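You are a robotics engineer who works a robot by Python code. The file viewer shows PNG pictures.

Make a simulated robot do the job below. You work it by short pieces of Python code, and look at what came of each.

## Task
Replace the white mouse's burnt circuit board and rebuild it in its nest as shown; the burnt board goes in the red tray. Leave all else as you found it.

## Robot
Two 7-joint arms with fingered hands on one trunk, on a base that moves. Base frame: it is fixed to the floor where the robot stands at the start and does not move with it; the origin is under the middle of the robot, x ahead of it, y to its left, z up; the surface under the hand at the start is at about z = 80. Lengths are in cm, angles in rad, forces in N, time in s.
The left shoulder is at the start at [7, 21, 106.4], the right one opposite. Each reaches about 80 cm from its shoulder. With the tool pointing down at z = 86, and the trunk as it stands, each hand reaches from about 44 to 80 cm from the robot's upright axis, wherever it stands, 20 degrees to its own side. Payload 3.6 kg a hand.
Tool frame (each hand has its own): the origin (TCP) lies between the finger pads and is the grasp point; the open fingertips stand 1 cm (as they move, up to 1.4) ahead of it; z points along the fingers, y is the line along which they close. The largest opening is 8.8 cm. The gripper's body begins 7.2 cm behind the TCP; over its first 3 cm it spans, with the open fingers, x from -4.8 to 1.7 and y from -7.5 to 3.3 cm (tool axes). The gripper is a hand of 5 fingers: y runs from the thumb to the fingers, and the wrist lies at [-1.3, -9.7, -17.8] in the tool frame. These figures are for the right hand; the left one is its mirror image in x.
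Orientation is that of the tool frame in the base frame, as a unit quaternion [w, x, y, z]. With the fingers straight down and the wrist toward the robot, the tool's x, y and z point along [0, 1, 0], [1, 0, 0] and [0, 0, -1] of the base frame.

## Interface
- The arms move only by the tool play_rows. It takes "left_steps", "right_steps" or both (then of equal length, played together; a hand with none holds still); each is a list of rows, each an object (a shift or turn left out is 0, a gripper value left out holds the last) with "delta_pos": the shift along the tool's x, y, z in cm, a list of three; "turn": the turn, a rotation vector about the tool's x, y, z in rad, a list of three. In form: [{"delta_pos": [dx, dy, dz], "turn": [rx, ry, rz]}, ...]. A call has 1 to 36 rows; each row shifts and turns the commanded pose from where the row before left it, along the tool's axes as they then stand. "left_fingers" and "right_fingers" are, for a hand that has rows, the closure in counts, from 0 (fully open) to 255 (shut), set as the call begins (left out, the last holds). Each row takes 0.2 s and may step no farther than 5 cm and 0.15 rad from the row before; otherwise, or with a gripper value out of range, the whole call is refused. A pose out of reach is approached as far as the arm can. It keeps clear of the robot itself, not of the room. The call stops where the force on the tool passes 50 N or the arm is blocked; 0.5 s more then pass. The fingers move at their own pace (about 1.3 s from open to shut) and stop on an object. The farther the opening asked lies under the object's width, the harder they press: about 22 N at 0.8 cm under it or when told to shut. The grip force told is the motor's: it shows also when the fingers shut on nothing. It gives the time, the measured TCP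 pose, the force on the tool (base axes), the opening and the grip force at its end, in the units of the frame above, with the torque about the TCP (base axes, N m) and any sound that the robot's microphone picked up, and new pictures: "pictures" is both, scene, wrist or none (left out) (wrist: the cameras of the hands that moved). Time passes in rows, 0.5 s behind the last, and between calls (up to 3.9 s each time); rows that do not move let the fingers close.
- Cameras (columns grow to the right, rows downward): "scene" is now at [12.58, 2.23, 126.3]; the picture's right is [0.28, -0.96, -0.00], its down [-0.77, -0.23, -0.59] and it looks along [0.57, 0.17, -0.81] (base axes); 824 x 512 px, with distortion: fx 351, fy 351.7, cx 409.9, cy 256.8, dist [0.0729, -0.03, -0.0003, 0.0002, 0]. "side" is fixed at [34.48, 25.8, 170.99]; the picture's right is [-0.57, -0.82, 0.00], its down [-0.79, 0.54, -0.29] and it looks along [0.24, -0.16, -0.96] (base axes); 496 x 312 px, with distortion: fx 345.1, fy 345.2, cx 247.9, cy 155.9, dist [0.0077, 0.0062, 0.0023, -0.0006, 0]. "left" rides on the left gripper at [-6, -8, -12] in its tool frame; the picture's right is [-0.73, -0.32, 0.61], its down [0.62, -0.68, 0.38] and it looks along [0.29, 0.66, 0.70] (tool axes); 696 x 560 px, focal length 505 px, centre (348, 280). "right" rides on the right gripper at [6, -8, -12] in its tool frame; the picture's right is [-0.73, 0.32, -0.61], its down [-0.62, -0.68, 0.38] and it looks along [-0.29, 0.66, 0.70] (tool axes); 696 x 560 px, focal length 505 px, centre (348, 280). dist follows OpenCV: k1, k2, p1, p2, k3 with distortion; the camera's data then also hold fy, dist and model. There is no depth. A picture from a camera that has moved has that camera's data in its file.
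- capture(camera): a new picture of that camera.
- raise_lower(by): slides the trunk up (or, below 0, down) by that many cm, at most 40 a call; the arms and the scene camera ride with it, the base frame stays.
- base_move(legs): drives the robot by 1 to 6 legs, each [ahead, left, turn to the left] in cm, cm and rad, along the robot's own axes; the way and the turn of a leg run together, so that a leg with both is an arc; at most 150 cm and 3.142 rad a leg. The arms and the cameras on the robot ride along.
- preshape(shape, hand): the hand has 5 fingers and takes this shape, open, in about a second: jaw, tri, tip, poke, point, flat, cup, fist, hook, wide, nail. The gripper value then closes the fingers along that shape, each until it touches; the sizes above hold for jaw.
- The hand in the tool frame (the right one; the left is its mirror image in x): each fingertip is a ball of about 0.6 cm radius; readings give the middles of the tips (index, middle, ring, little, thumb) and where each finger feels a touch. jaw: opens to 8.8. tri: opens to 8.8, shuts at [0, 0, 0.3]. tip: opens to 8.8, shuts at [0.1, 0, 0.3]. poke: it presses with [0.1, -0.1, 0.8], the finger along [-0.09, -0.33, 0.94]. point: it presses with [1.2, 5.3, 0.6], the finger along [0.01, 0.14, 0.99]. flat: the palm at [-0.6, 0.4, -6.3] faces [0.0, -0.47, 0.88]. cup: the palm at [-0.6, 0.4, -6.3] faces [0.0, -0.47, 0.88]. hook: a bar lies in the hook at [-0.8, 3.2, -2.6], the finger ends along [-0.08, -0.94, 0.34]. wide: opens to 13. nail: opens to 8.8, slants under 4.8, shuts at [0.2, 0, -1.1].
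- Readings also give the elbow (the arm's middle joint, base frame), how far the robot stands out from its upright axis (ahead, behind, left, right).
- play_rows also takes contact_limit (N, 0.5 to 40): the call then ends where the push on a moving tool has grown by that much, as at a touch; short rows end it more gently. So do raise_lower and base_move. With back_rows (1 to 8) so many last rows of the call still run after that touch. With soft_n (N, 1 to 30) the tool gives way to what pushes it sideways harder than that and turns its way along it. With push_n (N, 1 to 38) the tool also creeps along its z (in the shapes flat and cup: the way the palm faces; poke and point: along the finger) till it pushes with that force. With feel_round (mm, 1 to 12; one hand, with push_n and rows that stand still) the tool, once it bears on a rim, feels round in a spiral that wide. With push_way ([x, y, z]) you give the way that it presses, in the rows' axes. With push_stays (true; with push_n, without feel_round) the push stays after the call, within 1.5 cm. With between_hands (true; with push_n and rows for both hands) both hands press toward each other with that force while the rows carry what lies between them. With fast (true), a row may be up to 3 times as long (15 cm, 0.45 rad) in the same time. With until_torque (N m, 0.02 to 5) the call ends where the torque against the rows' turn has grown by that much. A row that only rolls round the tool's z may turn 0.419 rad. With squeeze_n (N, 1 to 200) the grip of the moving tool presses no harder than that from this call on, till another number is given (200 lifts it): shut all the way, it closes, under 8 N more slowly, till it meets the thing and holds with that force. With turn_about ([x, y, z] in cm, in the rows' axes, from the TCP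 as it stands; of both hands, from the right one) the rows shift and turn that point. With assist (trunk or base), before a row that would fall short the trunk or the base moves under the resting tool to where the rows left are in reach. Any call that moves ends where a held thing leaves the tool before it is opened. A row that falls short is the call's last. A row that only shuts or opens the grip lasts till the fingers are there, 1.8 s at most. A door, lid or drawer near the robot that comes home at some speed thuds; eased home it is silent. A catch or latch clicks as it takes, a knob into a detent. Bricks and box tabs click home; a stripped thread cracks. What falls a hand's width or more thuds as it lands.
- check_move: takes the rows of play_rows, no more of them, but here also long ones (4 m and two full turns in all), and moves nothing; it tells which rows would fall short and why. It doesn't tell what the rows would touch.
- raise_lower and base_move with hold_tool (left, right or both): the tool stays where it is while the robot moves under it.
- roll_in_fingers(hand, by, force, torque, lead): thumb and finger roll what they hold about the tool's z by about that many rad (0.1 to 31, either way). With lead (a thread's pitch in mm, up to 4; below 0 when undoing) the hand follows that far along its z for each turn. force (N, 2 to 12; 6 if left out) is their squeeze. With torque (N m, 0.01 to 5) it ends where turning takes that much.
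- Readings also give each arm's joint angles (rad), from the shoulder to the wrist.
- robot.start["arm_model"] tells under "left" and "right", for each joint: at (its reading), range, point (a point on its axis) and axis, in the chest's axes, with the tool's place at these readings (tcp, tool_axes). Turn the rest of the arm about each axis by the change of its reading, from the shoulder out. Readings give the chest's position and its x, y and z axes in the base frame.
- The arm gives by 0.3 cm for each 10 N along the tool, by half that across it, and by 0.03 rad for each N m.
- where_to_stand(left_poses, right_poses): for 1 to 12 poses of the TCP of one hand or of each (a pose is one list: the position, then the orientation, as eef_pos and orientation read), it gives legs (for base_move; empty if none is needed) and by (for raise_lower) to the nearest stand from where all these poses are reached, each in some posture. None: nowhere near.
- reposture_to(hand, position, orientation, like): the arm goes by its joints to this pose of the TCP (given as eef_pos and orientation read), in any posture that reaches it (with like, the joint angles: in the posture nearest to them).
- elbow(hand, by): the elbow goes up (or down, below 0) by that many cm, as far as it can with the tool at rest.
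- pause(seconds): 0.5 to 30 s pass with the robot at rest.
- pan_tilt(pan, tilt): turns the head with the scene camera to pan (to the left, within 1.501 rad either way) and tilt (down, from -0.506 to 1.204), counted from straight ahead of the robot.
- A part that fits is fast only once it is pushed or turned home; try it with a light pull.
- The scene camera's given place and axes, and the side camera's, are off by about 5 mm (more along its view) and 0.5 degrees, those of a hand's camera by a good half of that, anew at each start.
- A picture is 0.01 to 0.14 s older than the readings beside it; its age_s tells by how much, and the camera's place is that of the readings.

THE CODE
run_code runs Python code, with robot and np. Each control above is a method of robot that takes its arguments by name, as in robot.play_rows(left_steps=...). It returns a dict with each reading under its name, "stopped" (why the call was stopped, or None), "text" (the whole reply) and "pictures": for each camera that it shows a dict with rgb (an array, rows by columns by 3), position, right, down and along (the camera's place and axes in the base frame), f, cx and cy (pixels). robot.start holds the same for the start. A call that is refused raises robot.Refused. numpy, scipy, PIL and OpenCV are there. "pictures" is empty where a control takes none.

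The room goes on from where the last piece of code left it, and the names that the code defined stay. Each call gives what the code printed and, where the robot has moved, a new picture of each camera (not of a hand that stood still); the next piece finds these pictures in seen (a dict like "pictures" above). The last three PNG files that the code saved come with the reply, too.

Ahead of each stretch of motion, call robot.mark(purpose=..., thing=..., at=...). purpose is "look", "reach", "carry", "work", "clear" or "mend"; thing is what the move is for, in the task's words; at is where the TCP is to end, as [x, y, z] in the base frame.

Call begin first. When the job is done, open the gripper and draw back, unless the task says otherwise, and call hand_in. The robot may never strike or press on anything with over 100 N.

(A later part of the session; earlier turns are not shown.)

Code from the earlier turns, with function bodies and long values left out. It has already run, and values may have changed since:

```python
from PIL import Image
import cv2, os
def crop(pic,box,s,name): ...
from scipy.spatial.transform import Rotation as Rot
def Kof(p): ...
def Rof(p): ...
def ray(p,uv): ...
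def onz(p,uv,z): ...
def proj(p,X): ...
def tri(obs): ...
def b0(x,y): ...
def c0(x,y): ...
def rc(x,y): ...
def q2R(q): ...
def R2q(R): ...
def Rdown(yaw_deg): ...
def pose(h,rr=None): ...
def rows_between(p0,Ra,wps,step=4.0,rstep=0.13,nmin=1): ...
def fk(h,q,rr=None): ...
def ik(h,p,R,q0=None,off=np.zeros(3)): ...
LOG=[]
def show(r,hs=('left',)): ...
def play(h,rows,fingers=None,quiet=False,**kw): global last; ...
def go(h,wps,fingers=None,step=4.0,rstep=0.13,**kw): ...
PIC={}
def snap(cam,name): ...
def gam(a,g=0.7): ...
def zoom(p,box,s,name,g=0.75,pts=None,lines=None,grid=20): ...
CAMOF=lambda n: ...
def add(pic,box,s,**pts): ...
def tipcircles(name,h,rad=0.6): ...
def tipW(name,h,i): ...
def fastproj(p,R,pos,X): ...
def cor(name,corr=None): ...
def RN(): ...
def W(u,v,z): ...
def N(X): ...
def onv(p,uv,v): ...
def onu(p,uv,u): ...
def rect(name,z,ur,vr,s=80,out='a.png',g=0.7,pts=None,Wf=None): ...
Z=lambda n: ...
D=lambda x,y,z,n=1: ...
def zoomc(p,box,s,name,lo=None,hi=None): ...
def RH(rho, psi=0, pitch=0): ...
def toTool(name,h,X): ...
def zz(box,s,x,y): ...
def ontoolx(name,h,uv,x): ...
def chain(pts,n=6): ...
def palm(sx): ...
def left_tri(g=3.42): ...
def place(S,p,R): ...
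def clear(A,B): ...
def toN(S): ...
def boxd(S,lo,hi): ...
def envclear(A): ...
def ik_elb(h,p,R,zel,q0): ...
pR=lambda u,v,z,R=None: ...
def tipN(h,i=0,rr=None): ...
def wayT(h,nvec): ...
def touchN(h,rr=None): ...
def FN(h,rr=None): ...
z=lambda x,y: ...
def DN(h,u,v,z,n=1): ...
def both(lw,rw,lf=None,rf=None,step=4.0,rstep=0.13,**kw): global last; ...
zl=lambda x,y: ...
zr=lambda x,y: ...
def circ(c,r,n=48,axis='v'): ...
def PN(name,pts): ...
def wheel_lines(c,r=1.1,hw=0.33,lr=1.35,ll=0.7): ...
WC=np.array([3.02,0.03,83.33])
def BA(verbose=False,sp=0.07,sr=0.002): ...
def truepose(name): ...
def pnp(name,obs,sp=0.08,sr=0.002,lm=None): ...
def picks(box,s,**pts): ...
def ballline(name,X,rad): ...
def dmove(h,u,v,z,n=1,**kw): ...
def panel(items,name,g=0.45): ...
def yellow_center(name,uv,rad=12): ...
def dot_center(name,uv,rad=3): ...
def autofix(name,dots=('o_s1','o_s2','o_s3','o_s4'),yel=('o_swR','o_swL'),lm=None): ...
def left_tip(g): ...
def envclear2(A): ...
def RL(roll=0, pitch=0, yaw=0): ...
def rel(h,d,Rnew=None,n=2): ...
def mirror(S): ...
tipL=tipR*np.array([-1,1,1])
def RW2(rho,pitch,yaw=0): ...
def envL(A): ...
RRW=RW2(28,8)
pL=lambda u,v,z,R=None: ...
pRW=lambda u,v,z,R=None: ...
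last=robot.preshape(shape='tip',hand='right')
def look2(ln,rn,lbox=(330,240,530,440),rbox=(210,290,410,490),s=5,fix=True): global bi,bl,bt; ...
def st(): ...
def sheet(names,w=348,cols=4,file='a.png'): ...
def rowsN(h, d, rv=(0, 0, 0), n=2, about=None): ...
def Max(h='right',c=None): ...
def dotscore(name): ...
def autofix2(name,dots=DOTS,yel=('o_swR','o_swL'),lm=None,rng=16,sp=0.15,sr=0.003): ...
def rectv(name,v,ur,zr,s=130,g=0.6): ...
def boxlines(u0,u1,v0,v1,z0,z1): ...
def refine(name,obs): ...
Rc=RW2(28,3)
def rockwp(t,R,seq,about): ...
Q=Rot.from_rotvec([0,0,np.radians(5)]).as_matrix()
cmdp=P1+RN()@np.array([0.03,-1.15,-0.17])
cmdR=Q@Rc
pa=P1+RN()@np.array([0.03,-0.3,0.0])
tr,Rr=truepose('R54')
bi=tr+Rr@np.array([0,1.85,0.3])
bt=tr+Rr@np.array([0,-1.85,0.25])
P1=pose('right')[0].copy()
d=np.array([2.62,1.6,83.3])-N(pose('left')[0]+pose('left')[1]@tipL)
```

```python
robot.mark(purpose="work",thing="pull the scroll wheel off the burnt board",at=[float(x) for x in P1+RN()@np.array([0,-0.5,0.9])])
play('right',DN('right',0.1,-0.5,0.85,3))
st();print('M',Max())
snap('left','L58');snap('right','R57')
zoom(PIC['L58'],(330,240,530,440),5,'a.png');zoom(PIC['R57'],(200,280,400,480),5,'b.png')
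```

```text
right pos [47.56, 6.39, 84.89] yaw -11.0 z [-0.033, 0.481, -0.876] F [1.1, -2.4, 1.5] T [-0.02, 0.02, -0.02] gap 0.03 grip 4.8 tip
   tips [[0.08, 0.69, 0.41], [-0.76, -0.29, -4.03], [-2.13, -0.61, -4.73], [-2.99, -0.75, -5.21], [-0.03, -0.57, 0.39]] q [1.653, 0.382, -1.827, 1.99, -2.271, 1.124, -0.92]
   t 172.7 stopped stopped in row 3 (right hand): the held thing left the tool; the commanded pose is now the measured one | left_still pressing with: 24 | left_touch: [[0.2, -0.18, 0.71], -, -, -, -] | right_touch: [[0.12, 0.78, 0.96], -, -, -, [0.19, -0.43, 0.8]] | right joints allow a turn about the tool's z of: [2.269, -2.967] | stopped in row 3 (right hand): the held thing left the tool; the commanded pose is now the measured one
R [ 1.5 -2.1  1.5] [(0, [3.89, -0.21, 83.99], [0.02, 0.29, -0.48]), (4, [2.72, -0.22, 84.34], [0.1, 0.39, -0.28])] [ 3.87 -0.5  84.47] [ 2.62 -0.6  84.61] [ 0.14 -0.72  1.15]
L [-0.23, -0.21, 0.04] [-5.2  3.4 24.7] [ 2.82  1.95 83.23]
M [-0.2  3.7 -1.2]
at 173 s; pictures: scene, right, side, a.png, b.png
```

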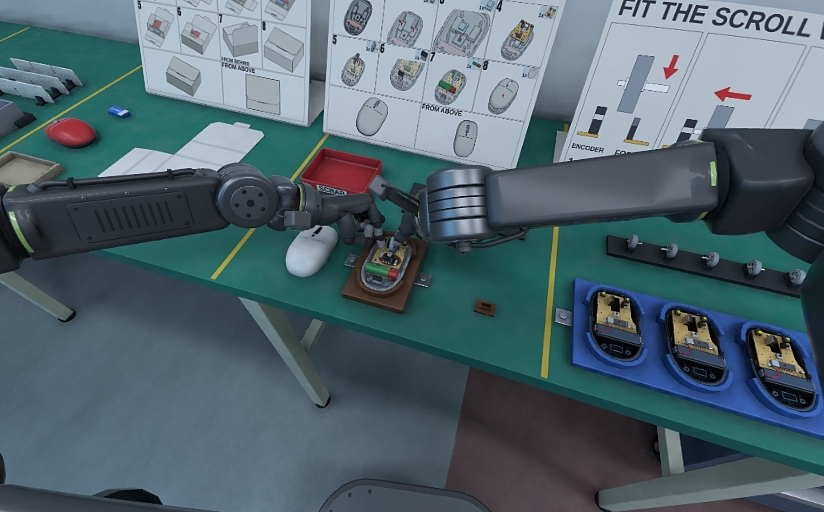

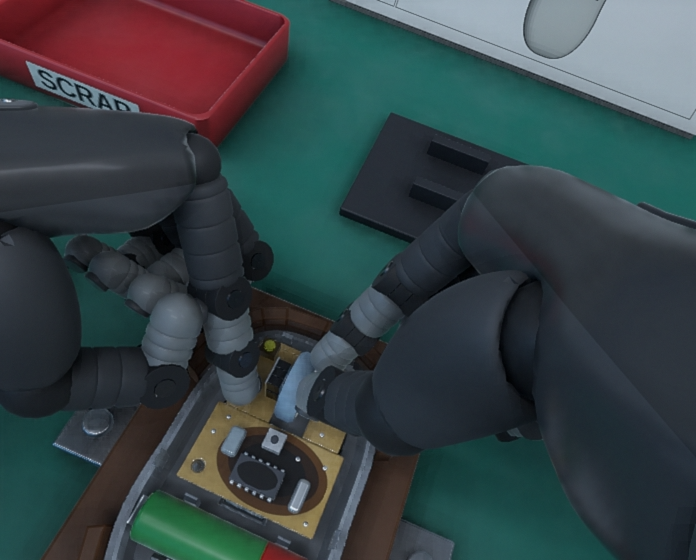

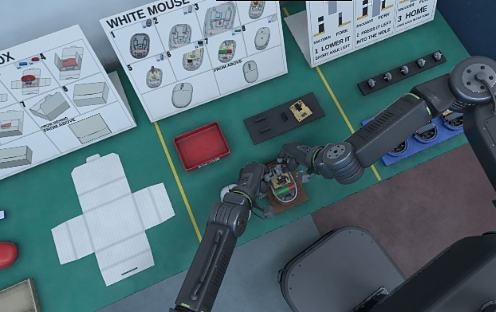

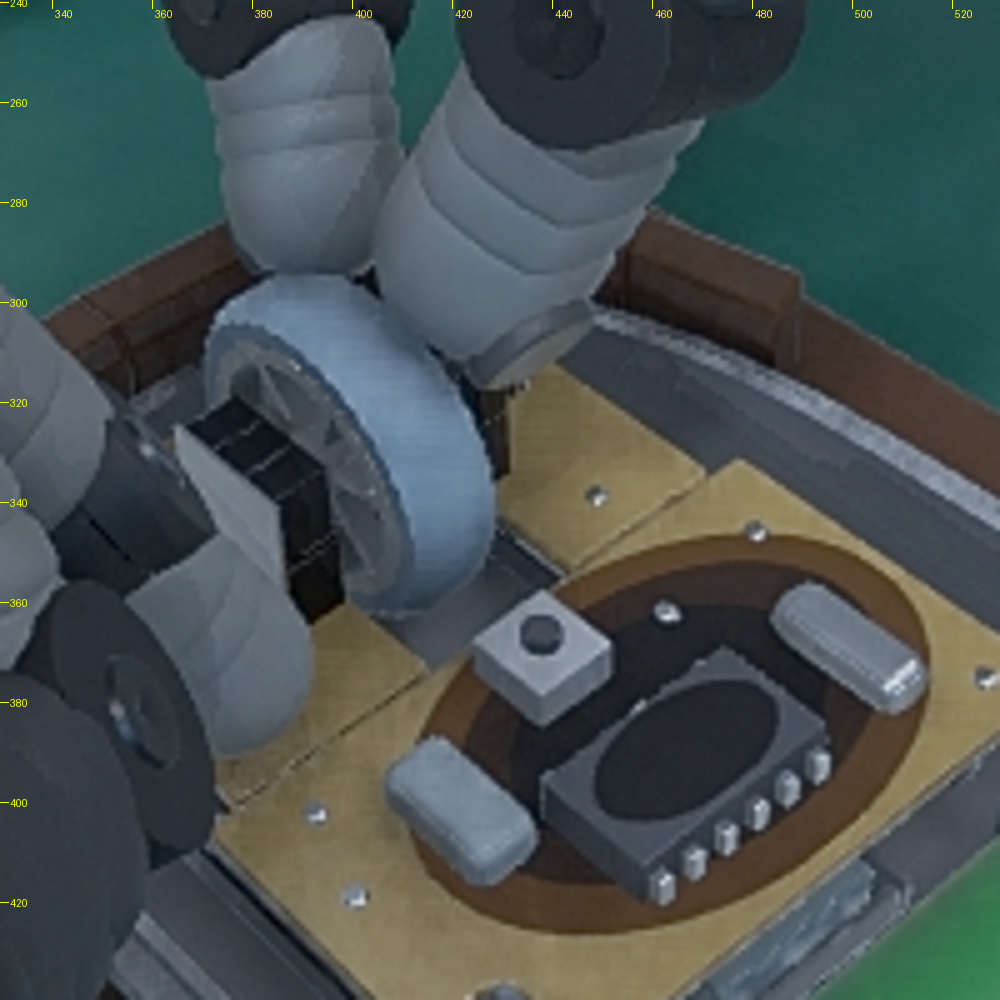

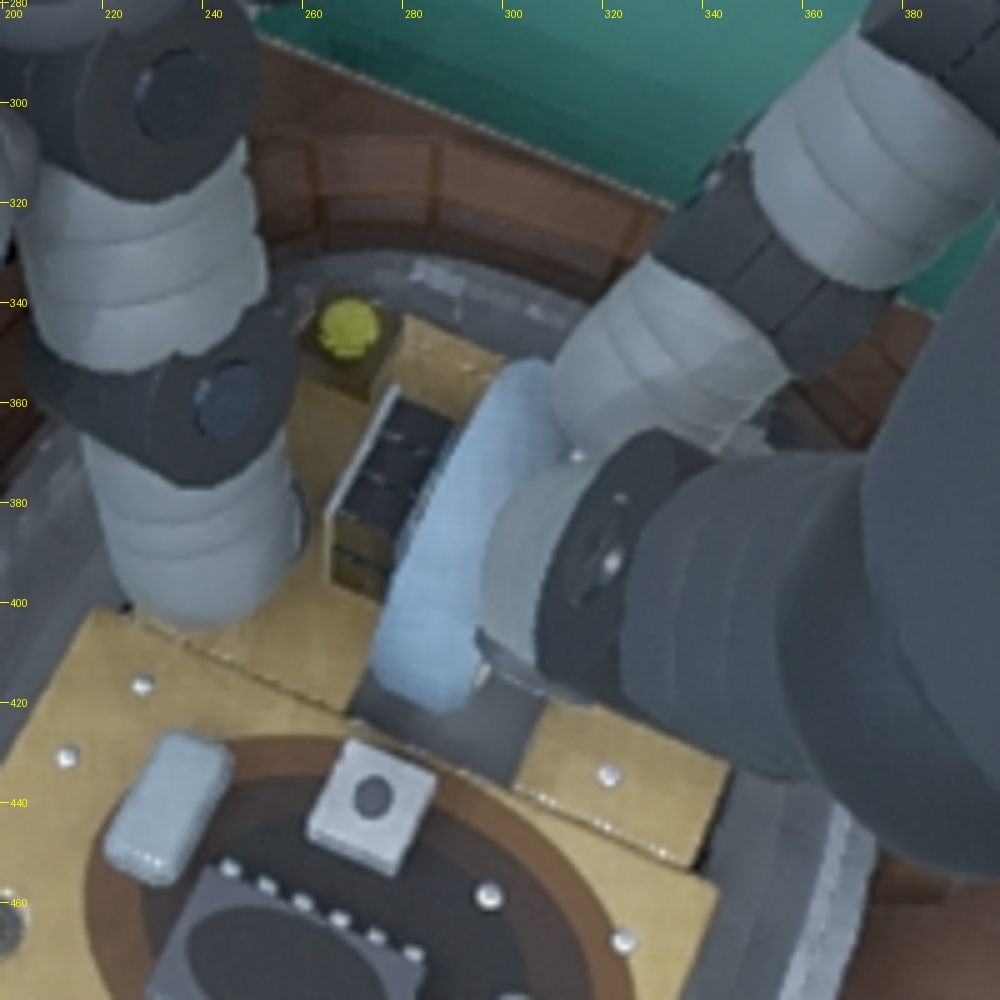

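```python
frames=[PIC[n]['rgb'] for n in ['S3','S4','S5','S6','S7','S8','S9','S10','S11','S12','S13','S14']]
for r in LOG:
    if r.get('pictures') and 'scene' in r['pictures']: frames.append(r['pictures']['scene']['rgb'])
for k in range(3): frames.append(robot.capture(camera='scene')['pictures']['scene']['rgb'])
print(len(frames))
s=8;box=(320,20,470,120)
def up(a): return cv2.resize(a[box[1]:box[3],box[0]:box[2]].astype(np.float32),None,fx=s,fy=s,interpolation=cv2.INTER_CUBIC)
ref=up(PIC['S13']['rgb']);g=lambda a:cv2.GaussianBlur(a.mean(2),(0,0),4)
acc=[];
for f in frames:
    a=up(f);M=np.eye(2,3,dtype=np.float32)
    sh,_=cv2.phaseCorrelate(g(ref),g(a));M[:,2]=sh
    try:
        cc,M=cv2.findTransformECC(g(ref),g(a),M,cv2.MOTION_AFFINE,(3,60,1e-5))
    except Exception as e: continue
    if cc>0.93: acc.append(cv2.warpAffine(a,M,a.shape[1::-1],flags=cv2.INTER_CUBIC|cv2.WARP_INVERSE_MAP)*ref.mean((0,1))/a.mean((0,1)))
print(len(acc));m=np.mean(acc,0);m=m+1.5*(m-cv2.GaussianBlur(m,(0,0),7))
Image.fromarray(np.clip(m,0,255).astype(np.uint8)).save('a.png')
red=(m[...,0]-0.5*(m[...,1]+m[...,2]));Image.fromarray(np.clip((red+25)*4,0,255).astype(np.uint8)).save('b.png')
```

```text
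15
14
at 173 s; pictures: a.png, b.png
```

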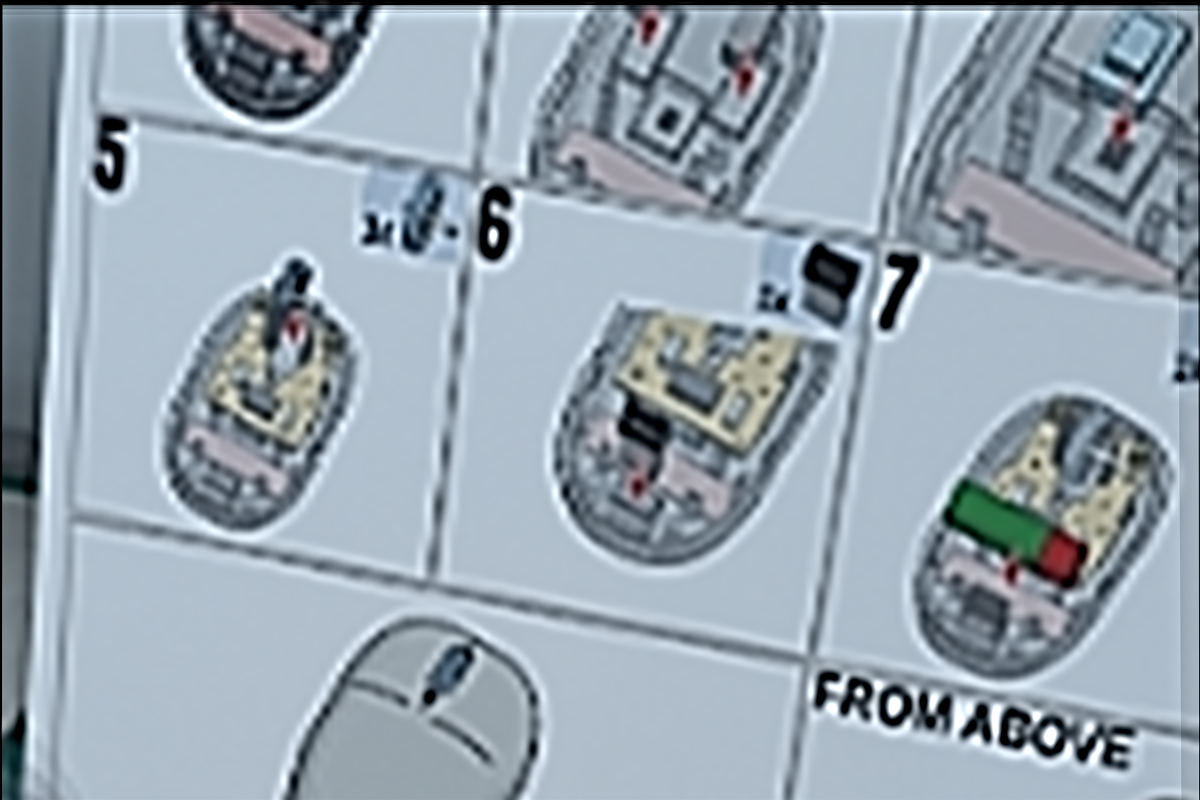

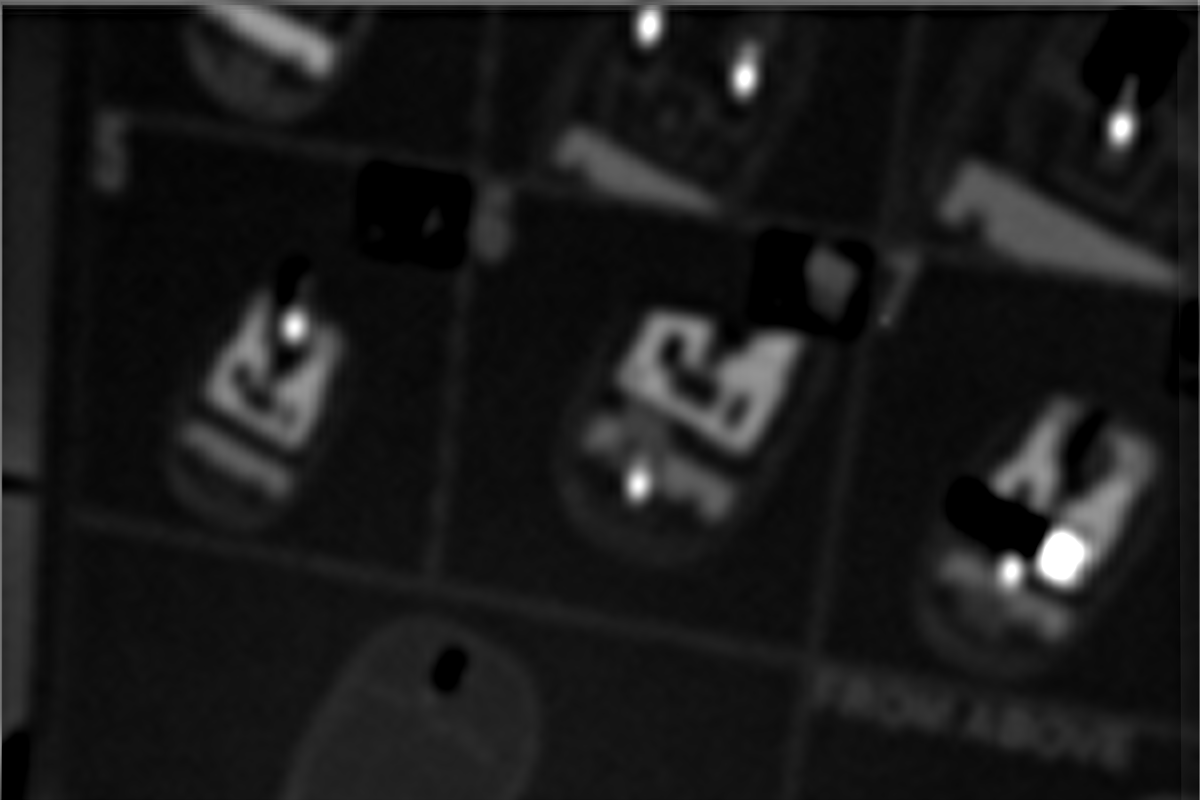

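```python
TRAYC=np.array([65.0,19.8])
def chk(h,wps,step=5,rstep=0.15):
    rows=rows_between(*pose(h),wps,step,rstep)
    r=robot.check_move(**{h+'_steps':rows});return len(rows),r['text'][:600]
Rz=lambda a:Rot.from_euler('z',a,degrees=True).as_matrix()
for psi in (0,20,40):
    R=Rz(psi)@RRW;p=np.array([66.0,19.5,81.9])
    print(psi,chk('right',[(pose('right')[0]+[0,0,5],RRW),(p+[0,0,6],R),(p,R)]))
# tray corners from the right camera
zoom(PIC['R50'],(0,0,348,200),4,'a.png')
zoom(PIC['L0'],(380,20,680,280),4,'b.png')
```

```text
0 (8, 'right hand would fall short: row 8 (row 8: joint 2 at its end (1 is at the shoulder); short by 1.0 cm and 0.0 rad; the last pose is in reach with the trunk moved by -5.0 cm; with assist the robot looks for a place from which the rows are in reach)\nright fingertips at the last pose, as now bent (base frame): [[66.8, 19.8, 81.5], [65.8, 17.1, 85.1], [65.2, 15.7, 85.1], [64.9, 14.7, 85.1], [65.5, 19.9, 81.7]]')
20 (8, 'right hand would fall short: row 6, 8 (row 6: joint 2 at its end (1 is at the shoulder); short by 0.9 cm and 0.017 rad; no clear posture reaches the last pose from here; it does with the base 10.0 cm ahead and 0.0 to the left; with assist the robot looks for a place from which the rows are in reach)\nright fingertips at the last pose, as now bent (base frame): [[66.7, 20.0, 81.4], [66.7, 17.2, 85.0], [66.6, 15.6, 85.0], [66.7, 14.6, 85.1], [65.5, 19.7, 81.7]]')
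40 (8, 'right hand would fall short: row 6, 8 (row 6: the arm is stretched; short by 3.0 cm and 0.087 rad; no clear posture reaches the last pose from here; it does with the base 10.0 cm ahead and 0.0 to the left; with assist the robot looks for a place from which the rows are in reach)\nright fingertips at the last pose, as now bent (base frame): [[66.6, 20.2, 81.5], [67.5, 17.5, 85.1], [68.0, 16.0, 85.1], [68.4, 15.1, 85.1], [65.5, 19.4, 81.7]]')
at 173 s; pictures: scene, side, a.png, b.png
```

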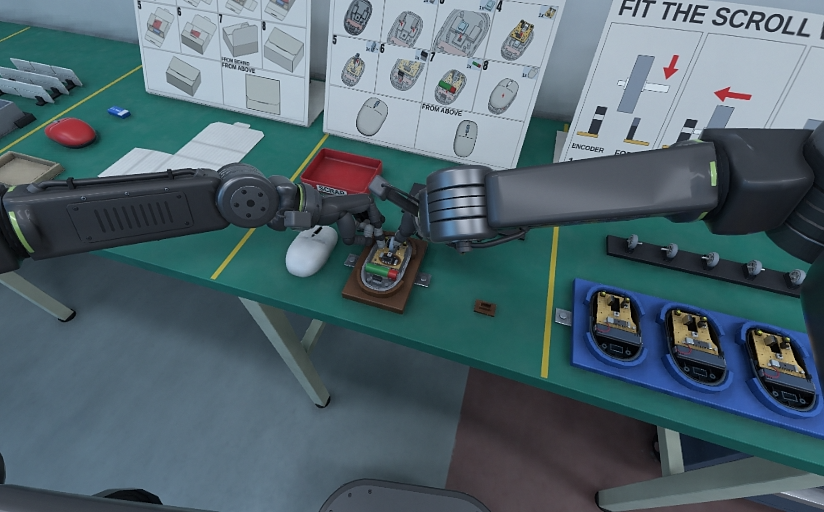

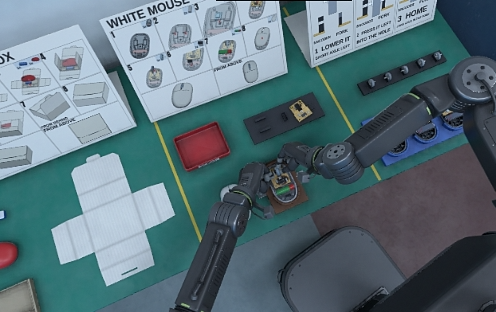

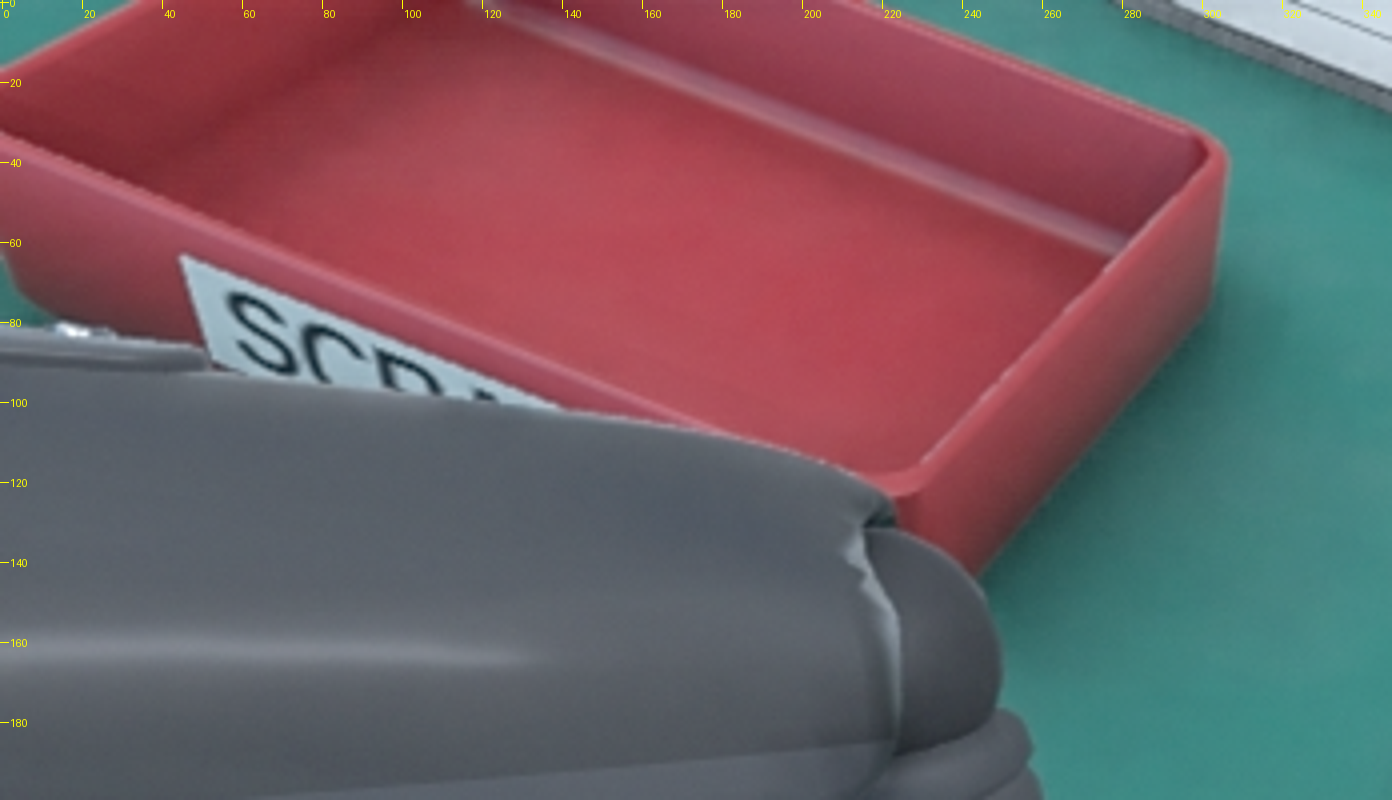

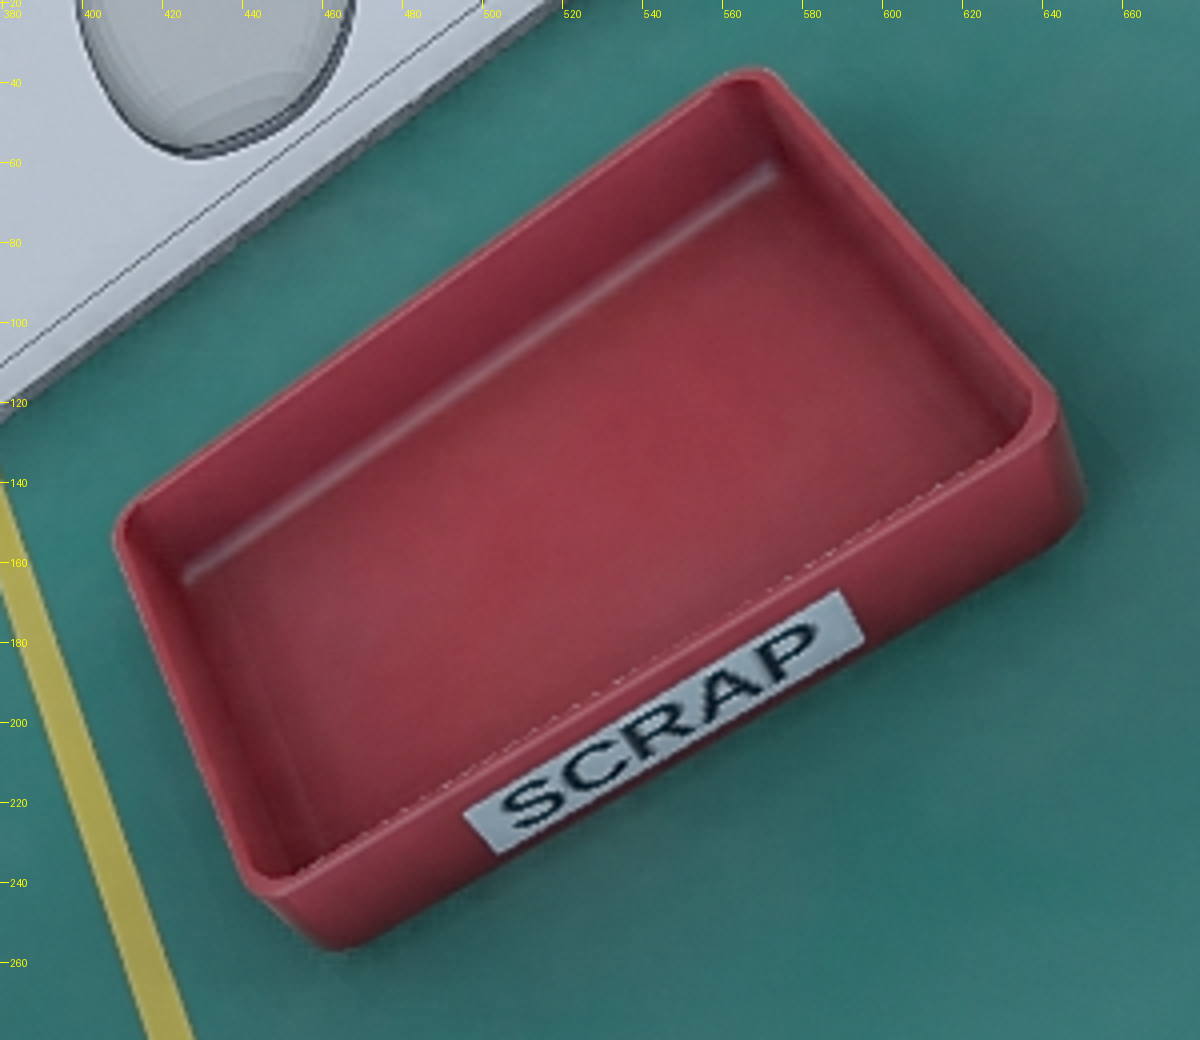

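```python
robot.mark(purpose="reach",thing="burnt board, by its wheel",at=[float(x) for x in P1])
t,R=pose('right')
tgt=P1+RN()@np.array([0.0,0.02,0.03])
Rr=rows_between(t,R,[(t+np.array([0,0,0.25]),R,2),(tgt+np.array([0,0,0.8]),RRW,2),(tgt,RRW,2)])
Lr=DN('left',-0.2,0.3,1.6,2)+DN('left',-0.5,1.6,2.6,4)
last=robot.play_rows(left_steps=Lr,right_steps=Rr,right_fingers=182);LOG.append(last);show(last,('left','right'))
st()
snap('left','L59');snap('right','R58')
zoom(PIC['L59'],(330,300,530,500),5,'a.png');zoom(PIC['R58'],(200,280,400,480),5,'b.png')
```

```text
left pos [47.28, 11.05, 86.5] yaw -30.1 z [-0.189, -0.558, -0.808] F [-0.6, -0.4, 0.0] T [-0.02, -0.02, 0.03] gap 0.0 grip 0.1 poke
   tips [[-0.23, -0.03, 0.16], [0.66, -0.26, -3.82], [2.13, -0.52, -4.71], [3.07, -0.68, -5.24], [-0.51, -0.33, -3.36]] q [1.417, 1.119, -1.635, 2.011, 1.806, -0.48, 0.297]
right pos [47.77, 7.21, 83.79] yaw -10.8 z [-0.035, 0.482, -0.875] F [-0.2, 0.6, 0.5] T [-0.01, 0.02, 0.01] gap 2.63 grip 0.1 tip
   tips [[0.01, 1.93, 0.33], [-0.7, -0.31, -3.87], [-2.1, -0.6, -4.67], [-2.99, -0.75, -5.21], [-0.04, -1.87, 0.17]] q [1.63, 0.354, -1.834, 1.97, -2.299, 1.124, -0.901]
   t 174.5 stopped None | left joints allow a turn about the tool's z of: [0.0, 0.0] | right joints allow a turn about the tool's z of: [2.269, -2.967]
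R [-0.3  0.6  0.5] [] [ 5.15  0.25 83.23] [ 1.41  0.13 83.89] [0.19 0.13 0.05]
L [-0.23, -0.03, 0.16] [-0.5 -0.5  0. ] [ 2.08  3.76 86.5 ]
at 174 s; pictures: scene, right, left, side, a.png, b.png
```

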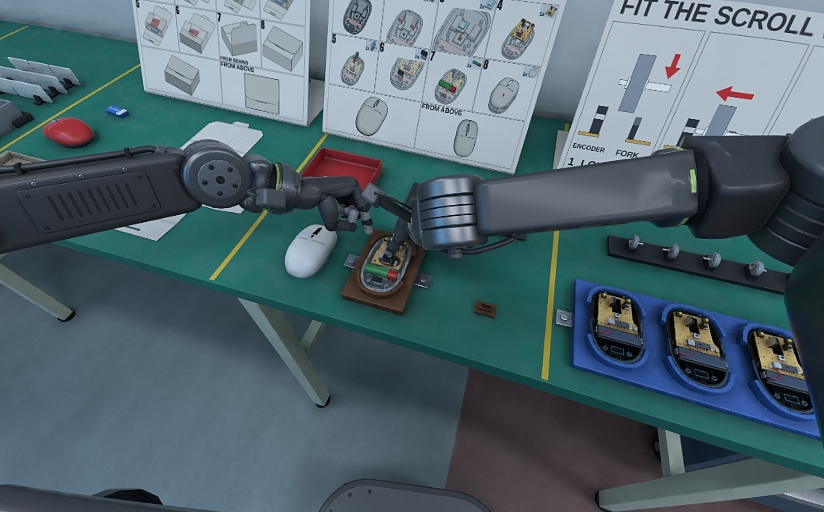

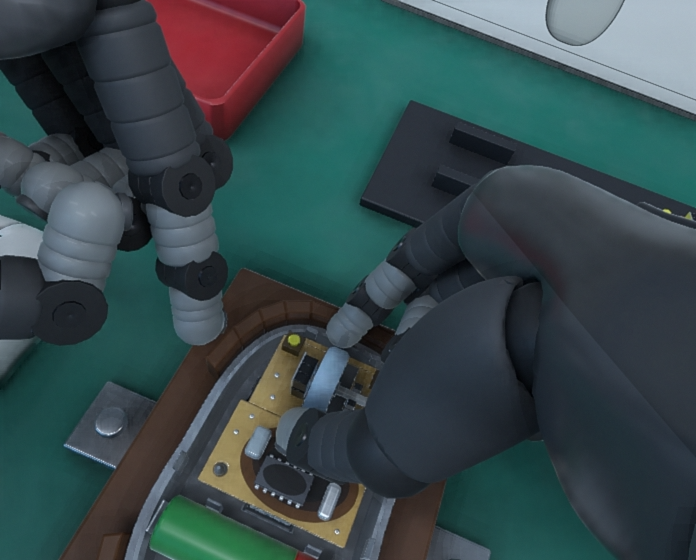

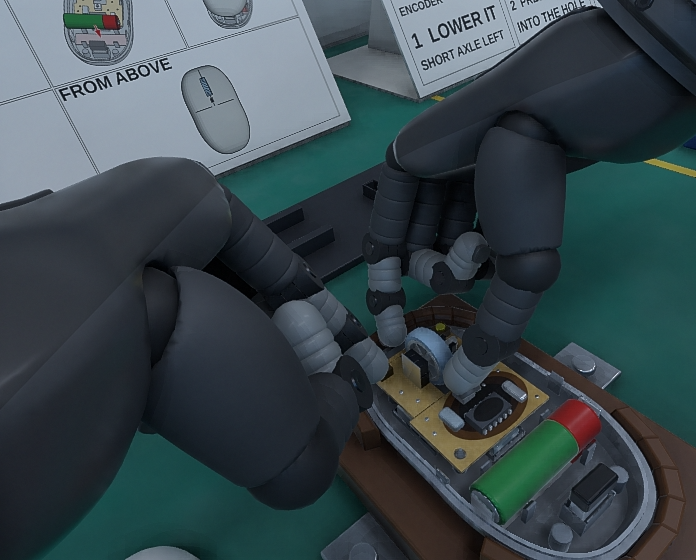

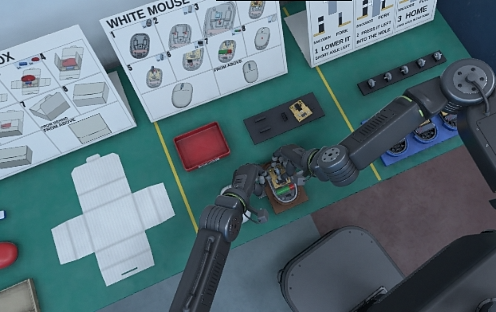

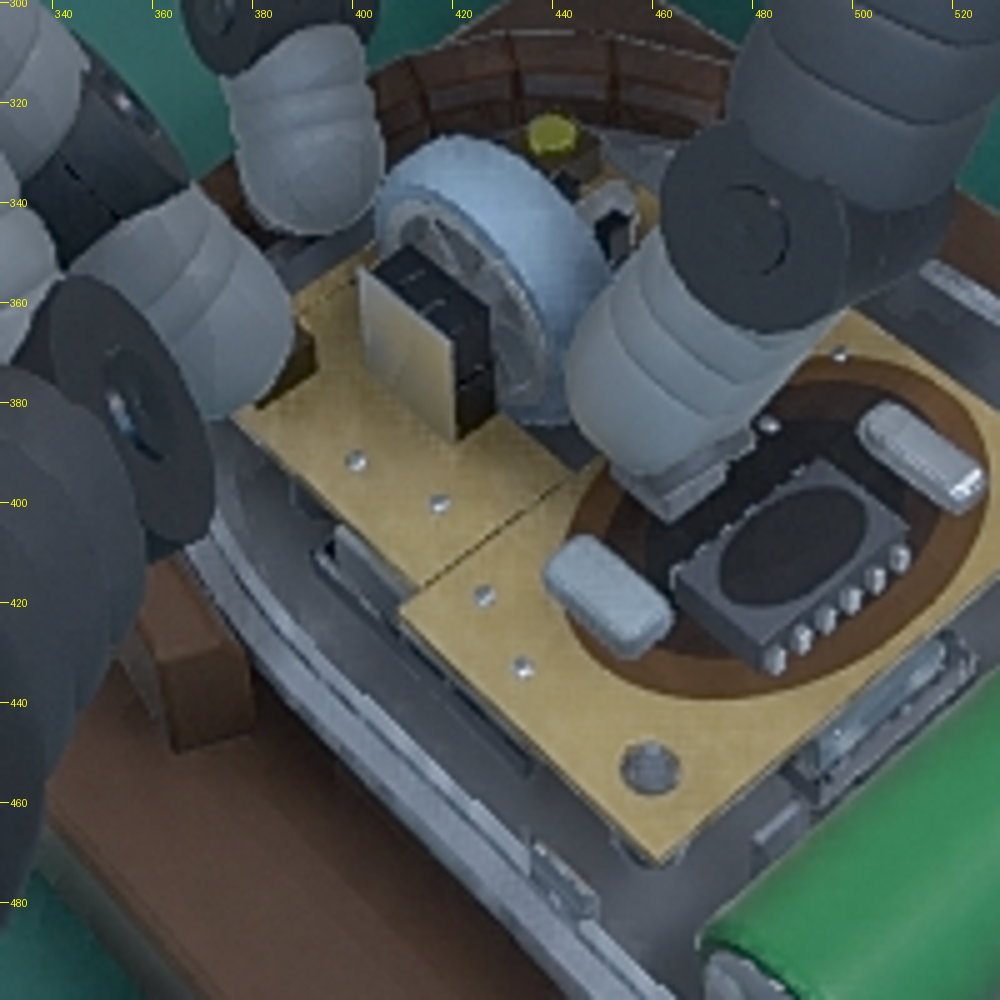

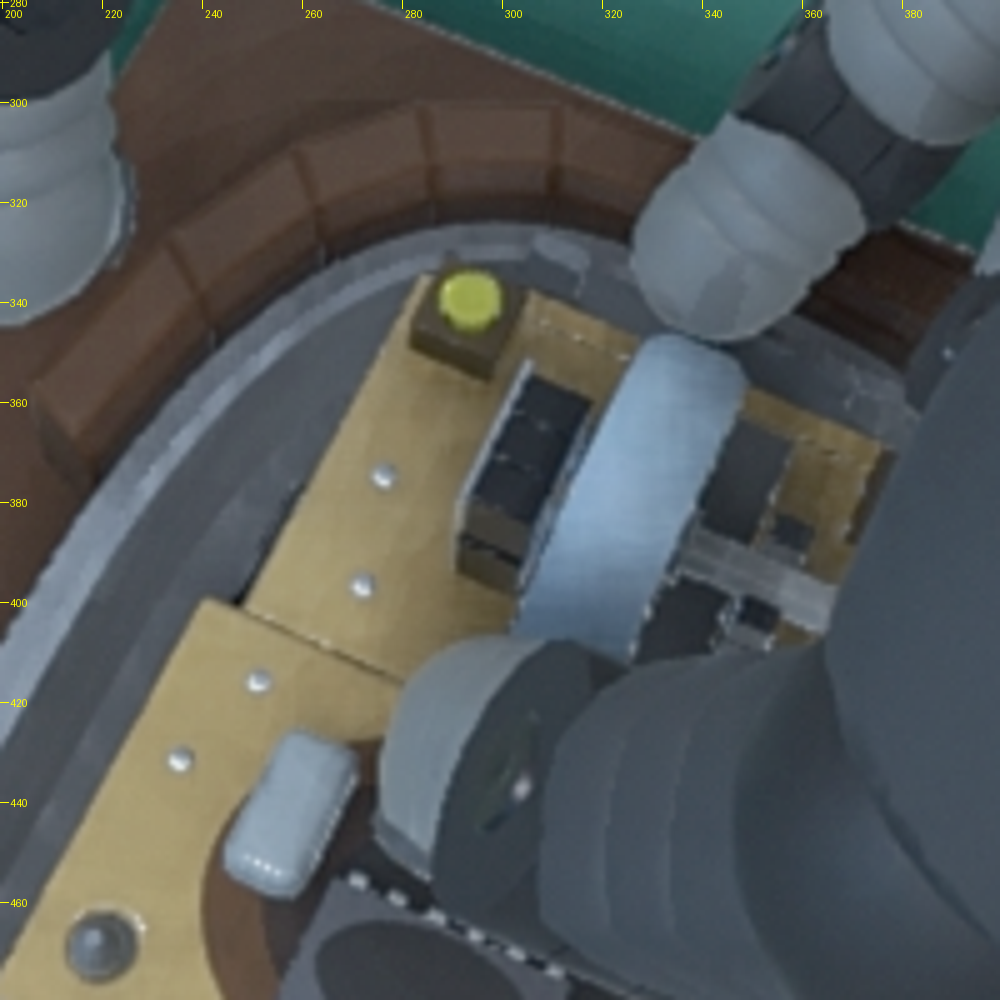

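```python
play('right',DN('right',-0.13,-0.06,0,1)+Z(1),fingers=255,squeeze_n=9)
st();PG=pose('right')[0].copy()
robot.mark(purpose="carry",thing="burnt board with the wheel",at=[float(x) for x in PG+RN()@np.array([0,-11,-2.0])])
play('right',DN('right',0,0,0.8,2)+DN('right',0,-0.3,1.5,2),contact_limit=4)
st()
snap('left','L60');snap('right','R59')
zoom(PIC['L60'],(330,220,630,520),3.5,'a.png');zoom(PIC['R59'],(150,280,430,560),3.5,'b.png')
```

```text
right pos [47.54, 7.09, 83.78] yaw -11.0 z [-0.035, 0.482, -0.875] F [-0.2, -0.2, 0.0] T [0.03, -0.01, 0.0] gap 2.08 grip 9.1 tip
   tips [[0.01, 1.49, 0.34], [-0.73, -0.33, -4.2], [-2.06, -0.64, -4.91], [-2.96, -0.61, -5.27], [-0.06, -1.59, 0.22]] q [1.63, 0.356, -1.834, 1.977, -2.3, 1.127, -0.897]
   t 175.5 stopped None | right_touch: [[0.0, 1.22, 0.41], -, -, -, [0.03, -1.05, 0.31]] | right joints allow a turn about the tool's z of: [2.269, -2.967]
R [-0.2 -0.2  0. ] [(0, [4.24, 0.12, 83.25], [-0.28, 0.02, -0.03]), (4, [2.0, 0.1, 83.67], [0.53, 0.12, -0.11])] [ 4.51  0.09 83.28] [ 1.47 -0.02 83.79] [-0.01 -0.03  0.04]
L [-0.23, -0.03, 0.16] [-0.4 -0.6  0.7] [ 2.06  3.76 86.45]
right pos [47.46, 6.92, 85.92] yaw -11.0 z [-0.035, 0.482, -0.875] F [-0.2, -0.4, 0.3] T [0.01, -0.01, -0.03] gap 2.12 grip 8.9 tip
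   tips [[0.03, 1.48, 0.3], [-0.67, -0.21, -4.99], [-2.15, -0.51, -5.48], [-3.12, -0.52, -5.92], [-0.06, -1.59, 0.22]] q [1.672, 0.375, -1.805, 2.004, -2.243, 1.148, -0.918]
   t 178.0 stopped None | right_touch: [[0.15, 1.18, 0.43], -, -, -, [-0.02, -1.04, 0.31]] | right joints allow a turn about the tool's z of: [2.269, -2.967]
R [-0.1 -0.4  0.3] [(0, [4.16, 0.08, 85.45], [-0.31, 0.17, -0.02]), (4, [1.96, -0.13, 85.79], [0.54, 0.08, -0.14])] [ 4.46 -0.09 85.46] [ 1.43 -0.21 85.93] [-0.06 -0.22  2.18]
L [-0.23, -0.03, 0.16] [ 0.9 -0.4 -0.6] [ 2.07  3.75 86.39]
at 178 s; pictures: scene, right, side, a.png, b.png
```

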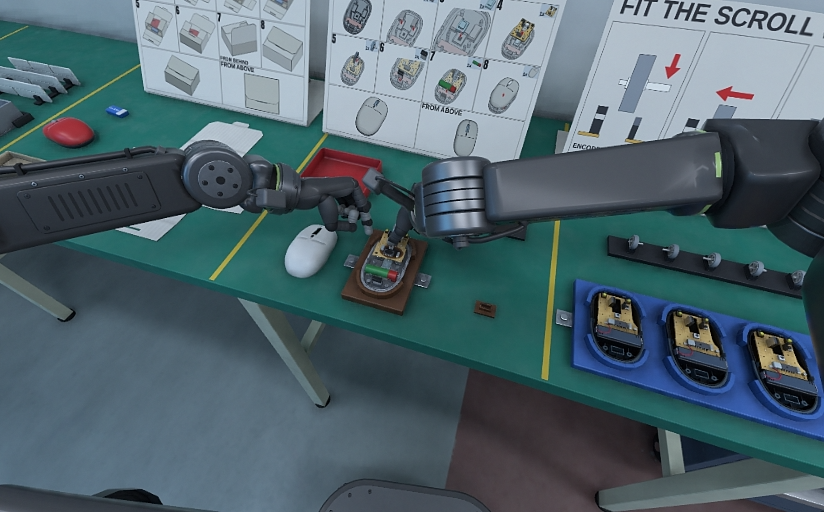

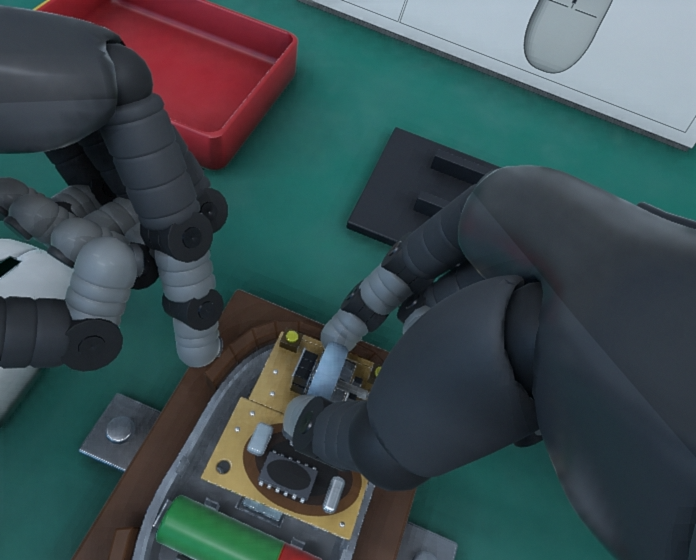

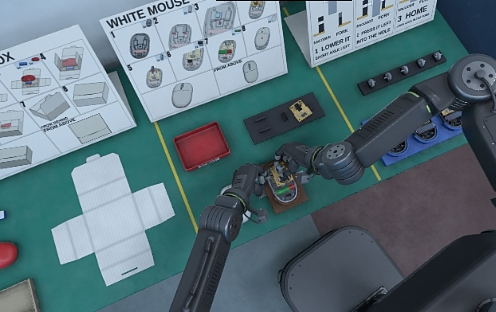

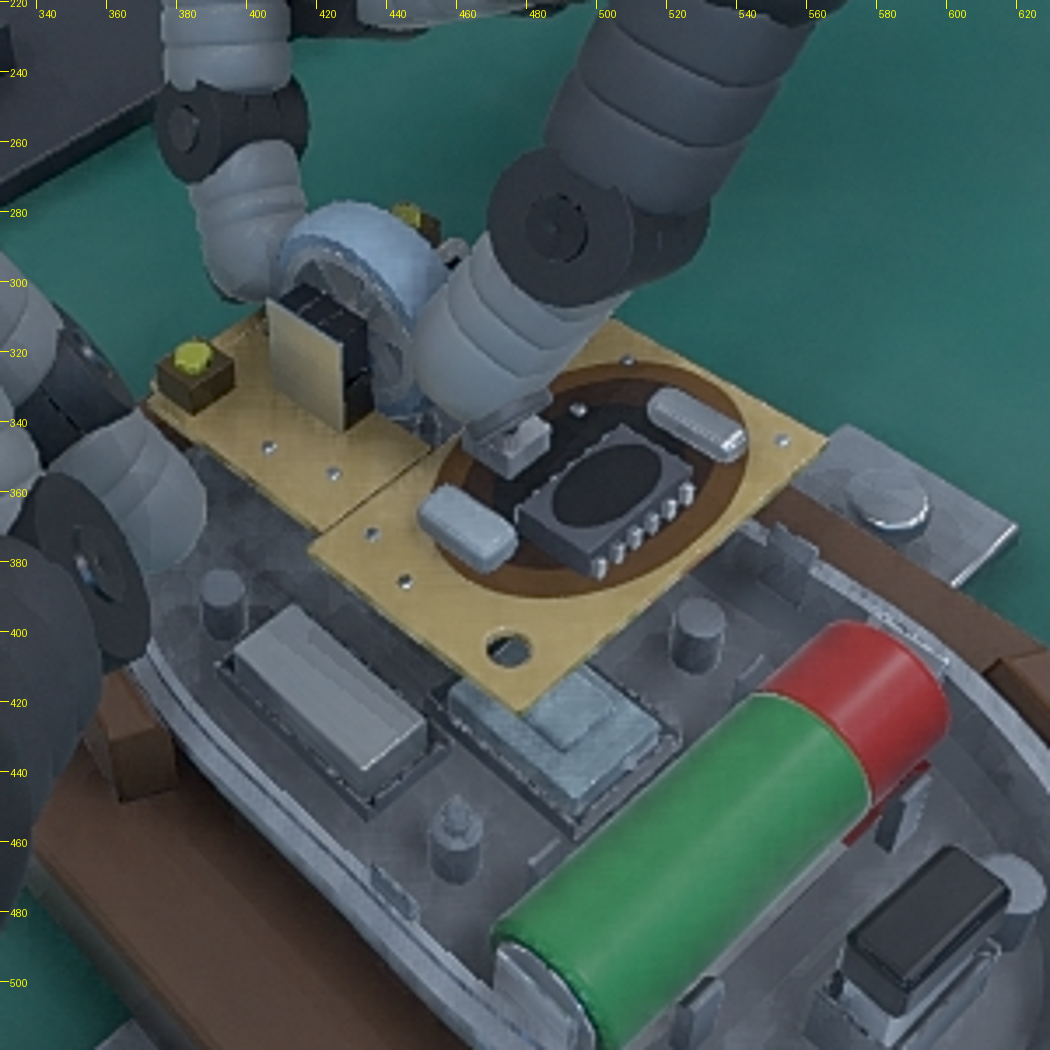

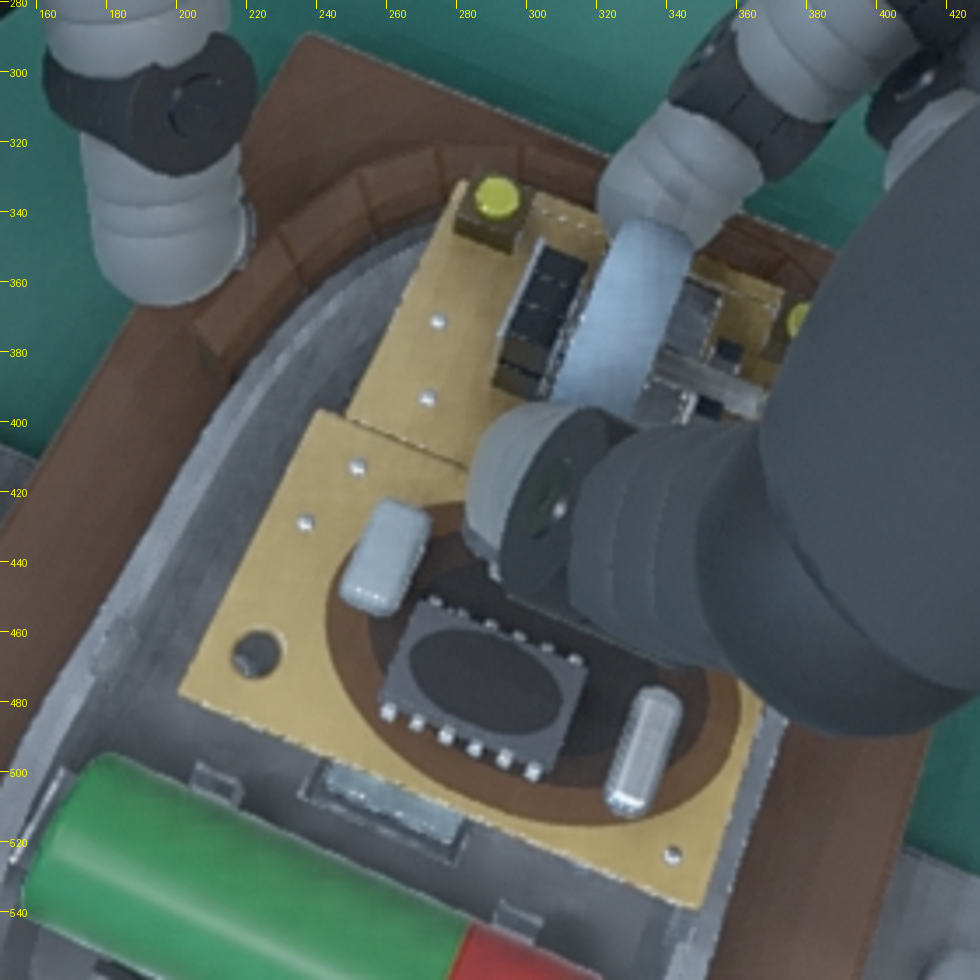

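```python
OFF=np.array([2.0,-11.5,-2.05])
tgt=PG+RN()@OFF
RLP=RL(24,-8,-25)
lw=[(pL(4.0,-6.3,85.2,RLP),RLP,5)]
rw=[(PG+RN()@np.array([1.2,-7.5,2.0]),RRW,3),(tgt+[0,0,0.7],RRW,3)]
both(lw,rw)
play('right',DN('right',0,0,-1.0,4),contact_limit=1.5)
st()
snap('left','L61');snap('right','R60')
zoom(PIC['L61'],(330,220,630,520),3.5,'a.png');zoom(PIC['R60'],(150,280,430,560),3.5,'b.png')
```

```text
left pos [47.55, 0.92, 85.57] yaw -32.4 z [-0.119, -0.408, -0.905] F [0.4, 0.0, 0.6] T [0.0, 0.0, -0.02] gap 0.0 grip 0.0 poke
   tips [[-0.23, -0.03, 0.16], [0.66, -0.26, -3.82], [2.13, -0.52, -4.71], [3.07, -0.68, -5.24], [-0.51, -0.33, -3.36]] q [1.499, 0.796, -1.707, 2.044, 1.089, -0.6, 1.018]
right pos [47.32, -4.66, 82.52] yaw -10.8 z [-0.029, 0.492, -0.87] F [-0.2, 0.3, 0.0] T [0.03, 0.01, 0.0] gap 1.98 grip 9.1 tip
   tips [[0.03, 1.48, 0.3], [-0.67, -0.21, -4.99], [-2.09, -0.35, -5.48], [-3.12, -0.52, -5.92], [0.13, -1.51, 0.16]] q [1.627, 0.75, -1.909, 2.178, -2.384, 0.995, -1.028]
   t 180.5 stopped None | right_touch: [[-0.06, 1.2, 0.26], -, -, -, [0.15, -1.14, 0.34]] | left joints allow a turn about the tool's z of: [0.175, -2.793] | right joints allow a turn about the tool's z of: [6.283, -2.443]
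right pos [47.39, -4.63, 81.65] yaw -10.9 z [-0.029, 0.489, -0.872] F [0.2, 0.3, 0.3] T [0.0, 0.02, 0.02] gap 2.02 grip 9.2 tip
   tips [[0.03, 1.48, 0.3], [-0.67, -0.21, -4.99], [-2.09, -0.35, -5.48], [-3.12, -0.52, -5.92], [0.13, -1.51, 0.16]] q [1.604, 0.747, -1.913, 2.166, -2.409, 0.986, -1.023]
   t 182.1 stopped stopped in row 4 (right hand): the force on the tool changed by as much as was asked; the commanded pose now lies on the row's line, as far along as the tool got | right_touch: [[0.03, 1.19, 0.32], -, -, -, [0.02, -1.12, 0.33]] | right joints allow a turn about the tool's z of: [6.283, -2.443] | stopped in row 4 (right hand): the force on the tool changed by as much as was asked; the commanded pose now lies on the row's line, as far along as the tool got
R [0.1 0.3 0.3] [(0, [6.29, -11.43, 81.22], [-0.29, 0.01, 0.02]), (4, [4.0, -11.44, 81.53], [0.36, -0.02, -0.25])] [  6.58 -11.44  81.2 ] [  3.64 -11.42  81.78] [  2.05 -11.57  -2.09]
L [-0.23, -0.03, 0.16] [ 0.   1.  -0.4] [ 4.25 -6.12 85.56]
at 182 s; pictures: scene, right, left, side, a.png, b.png
```

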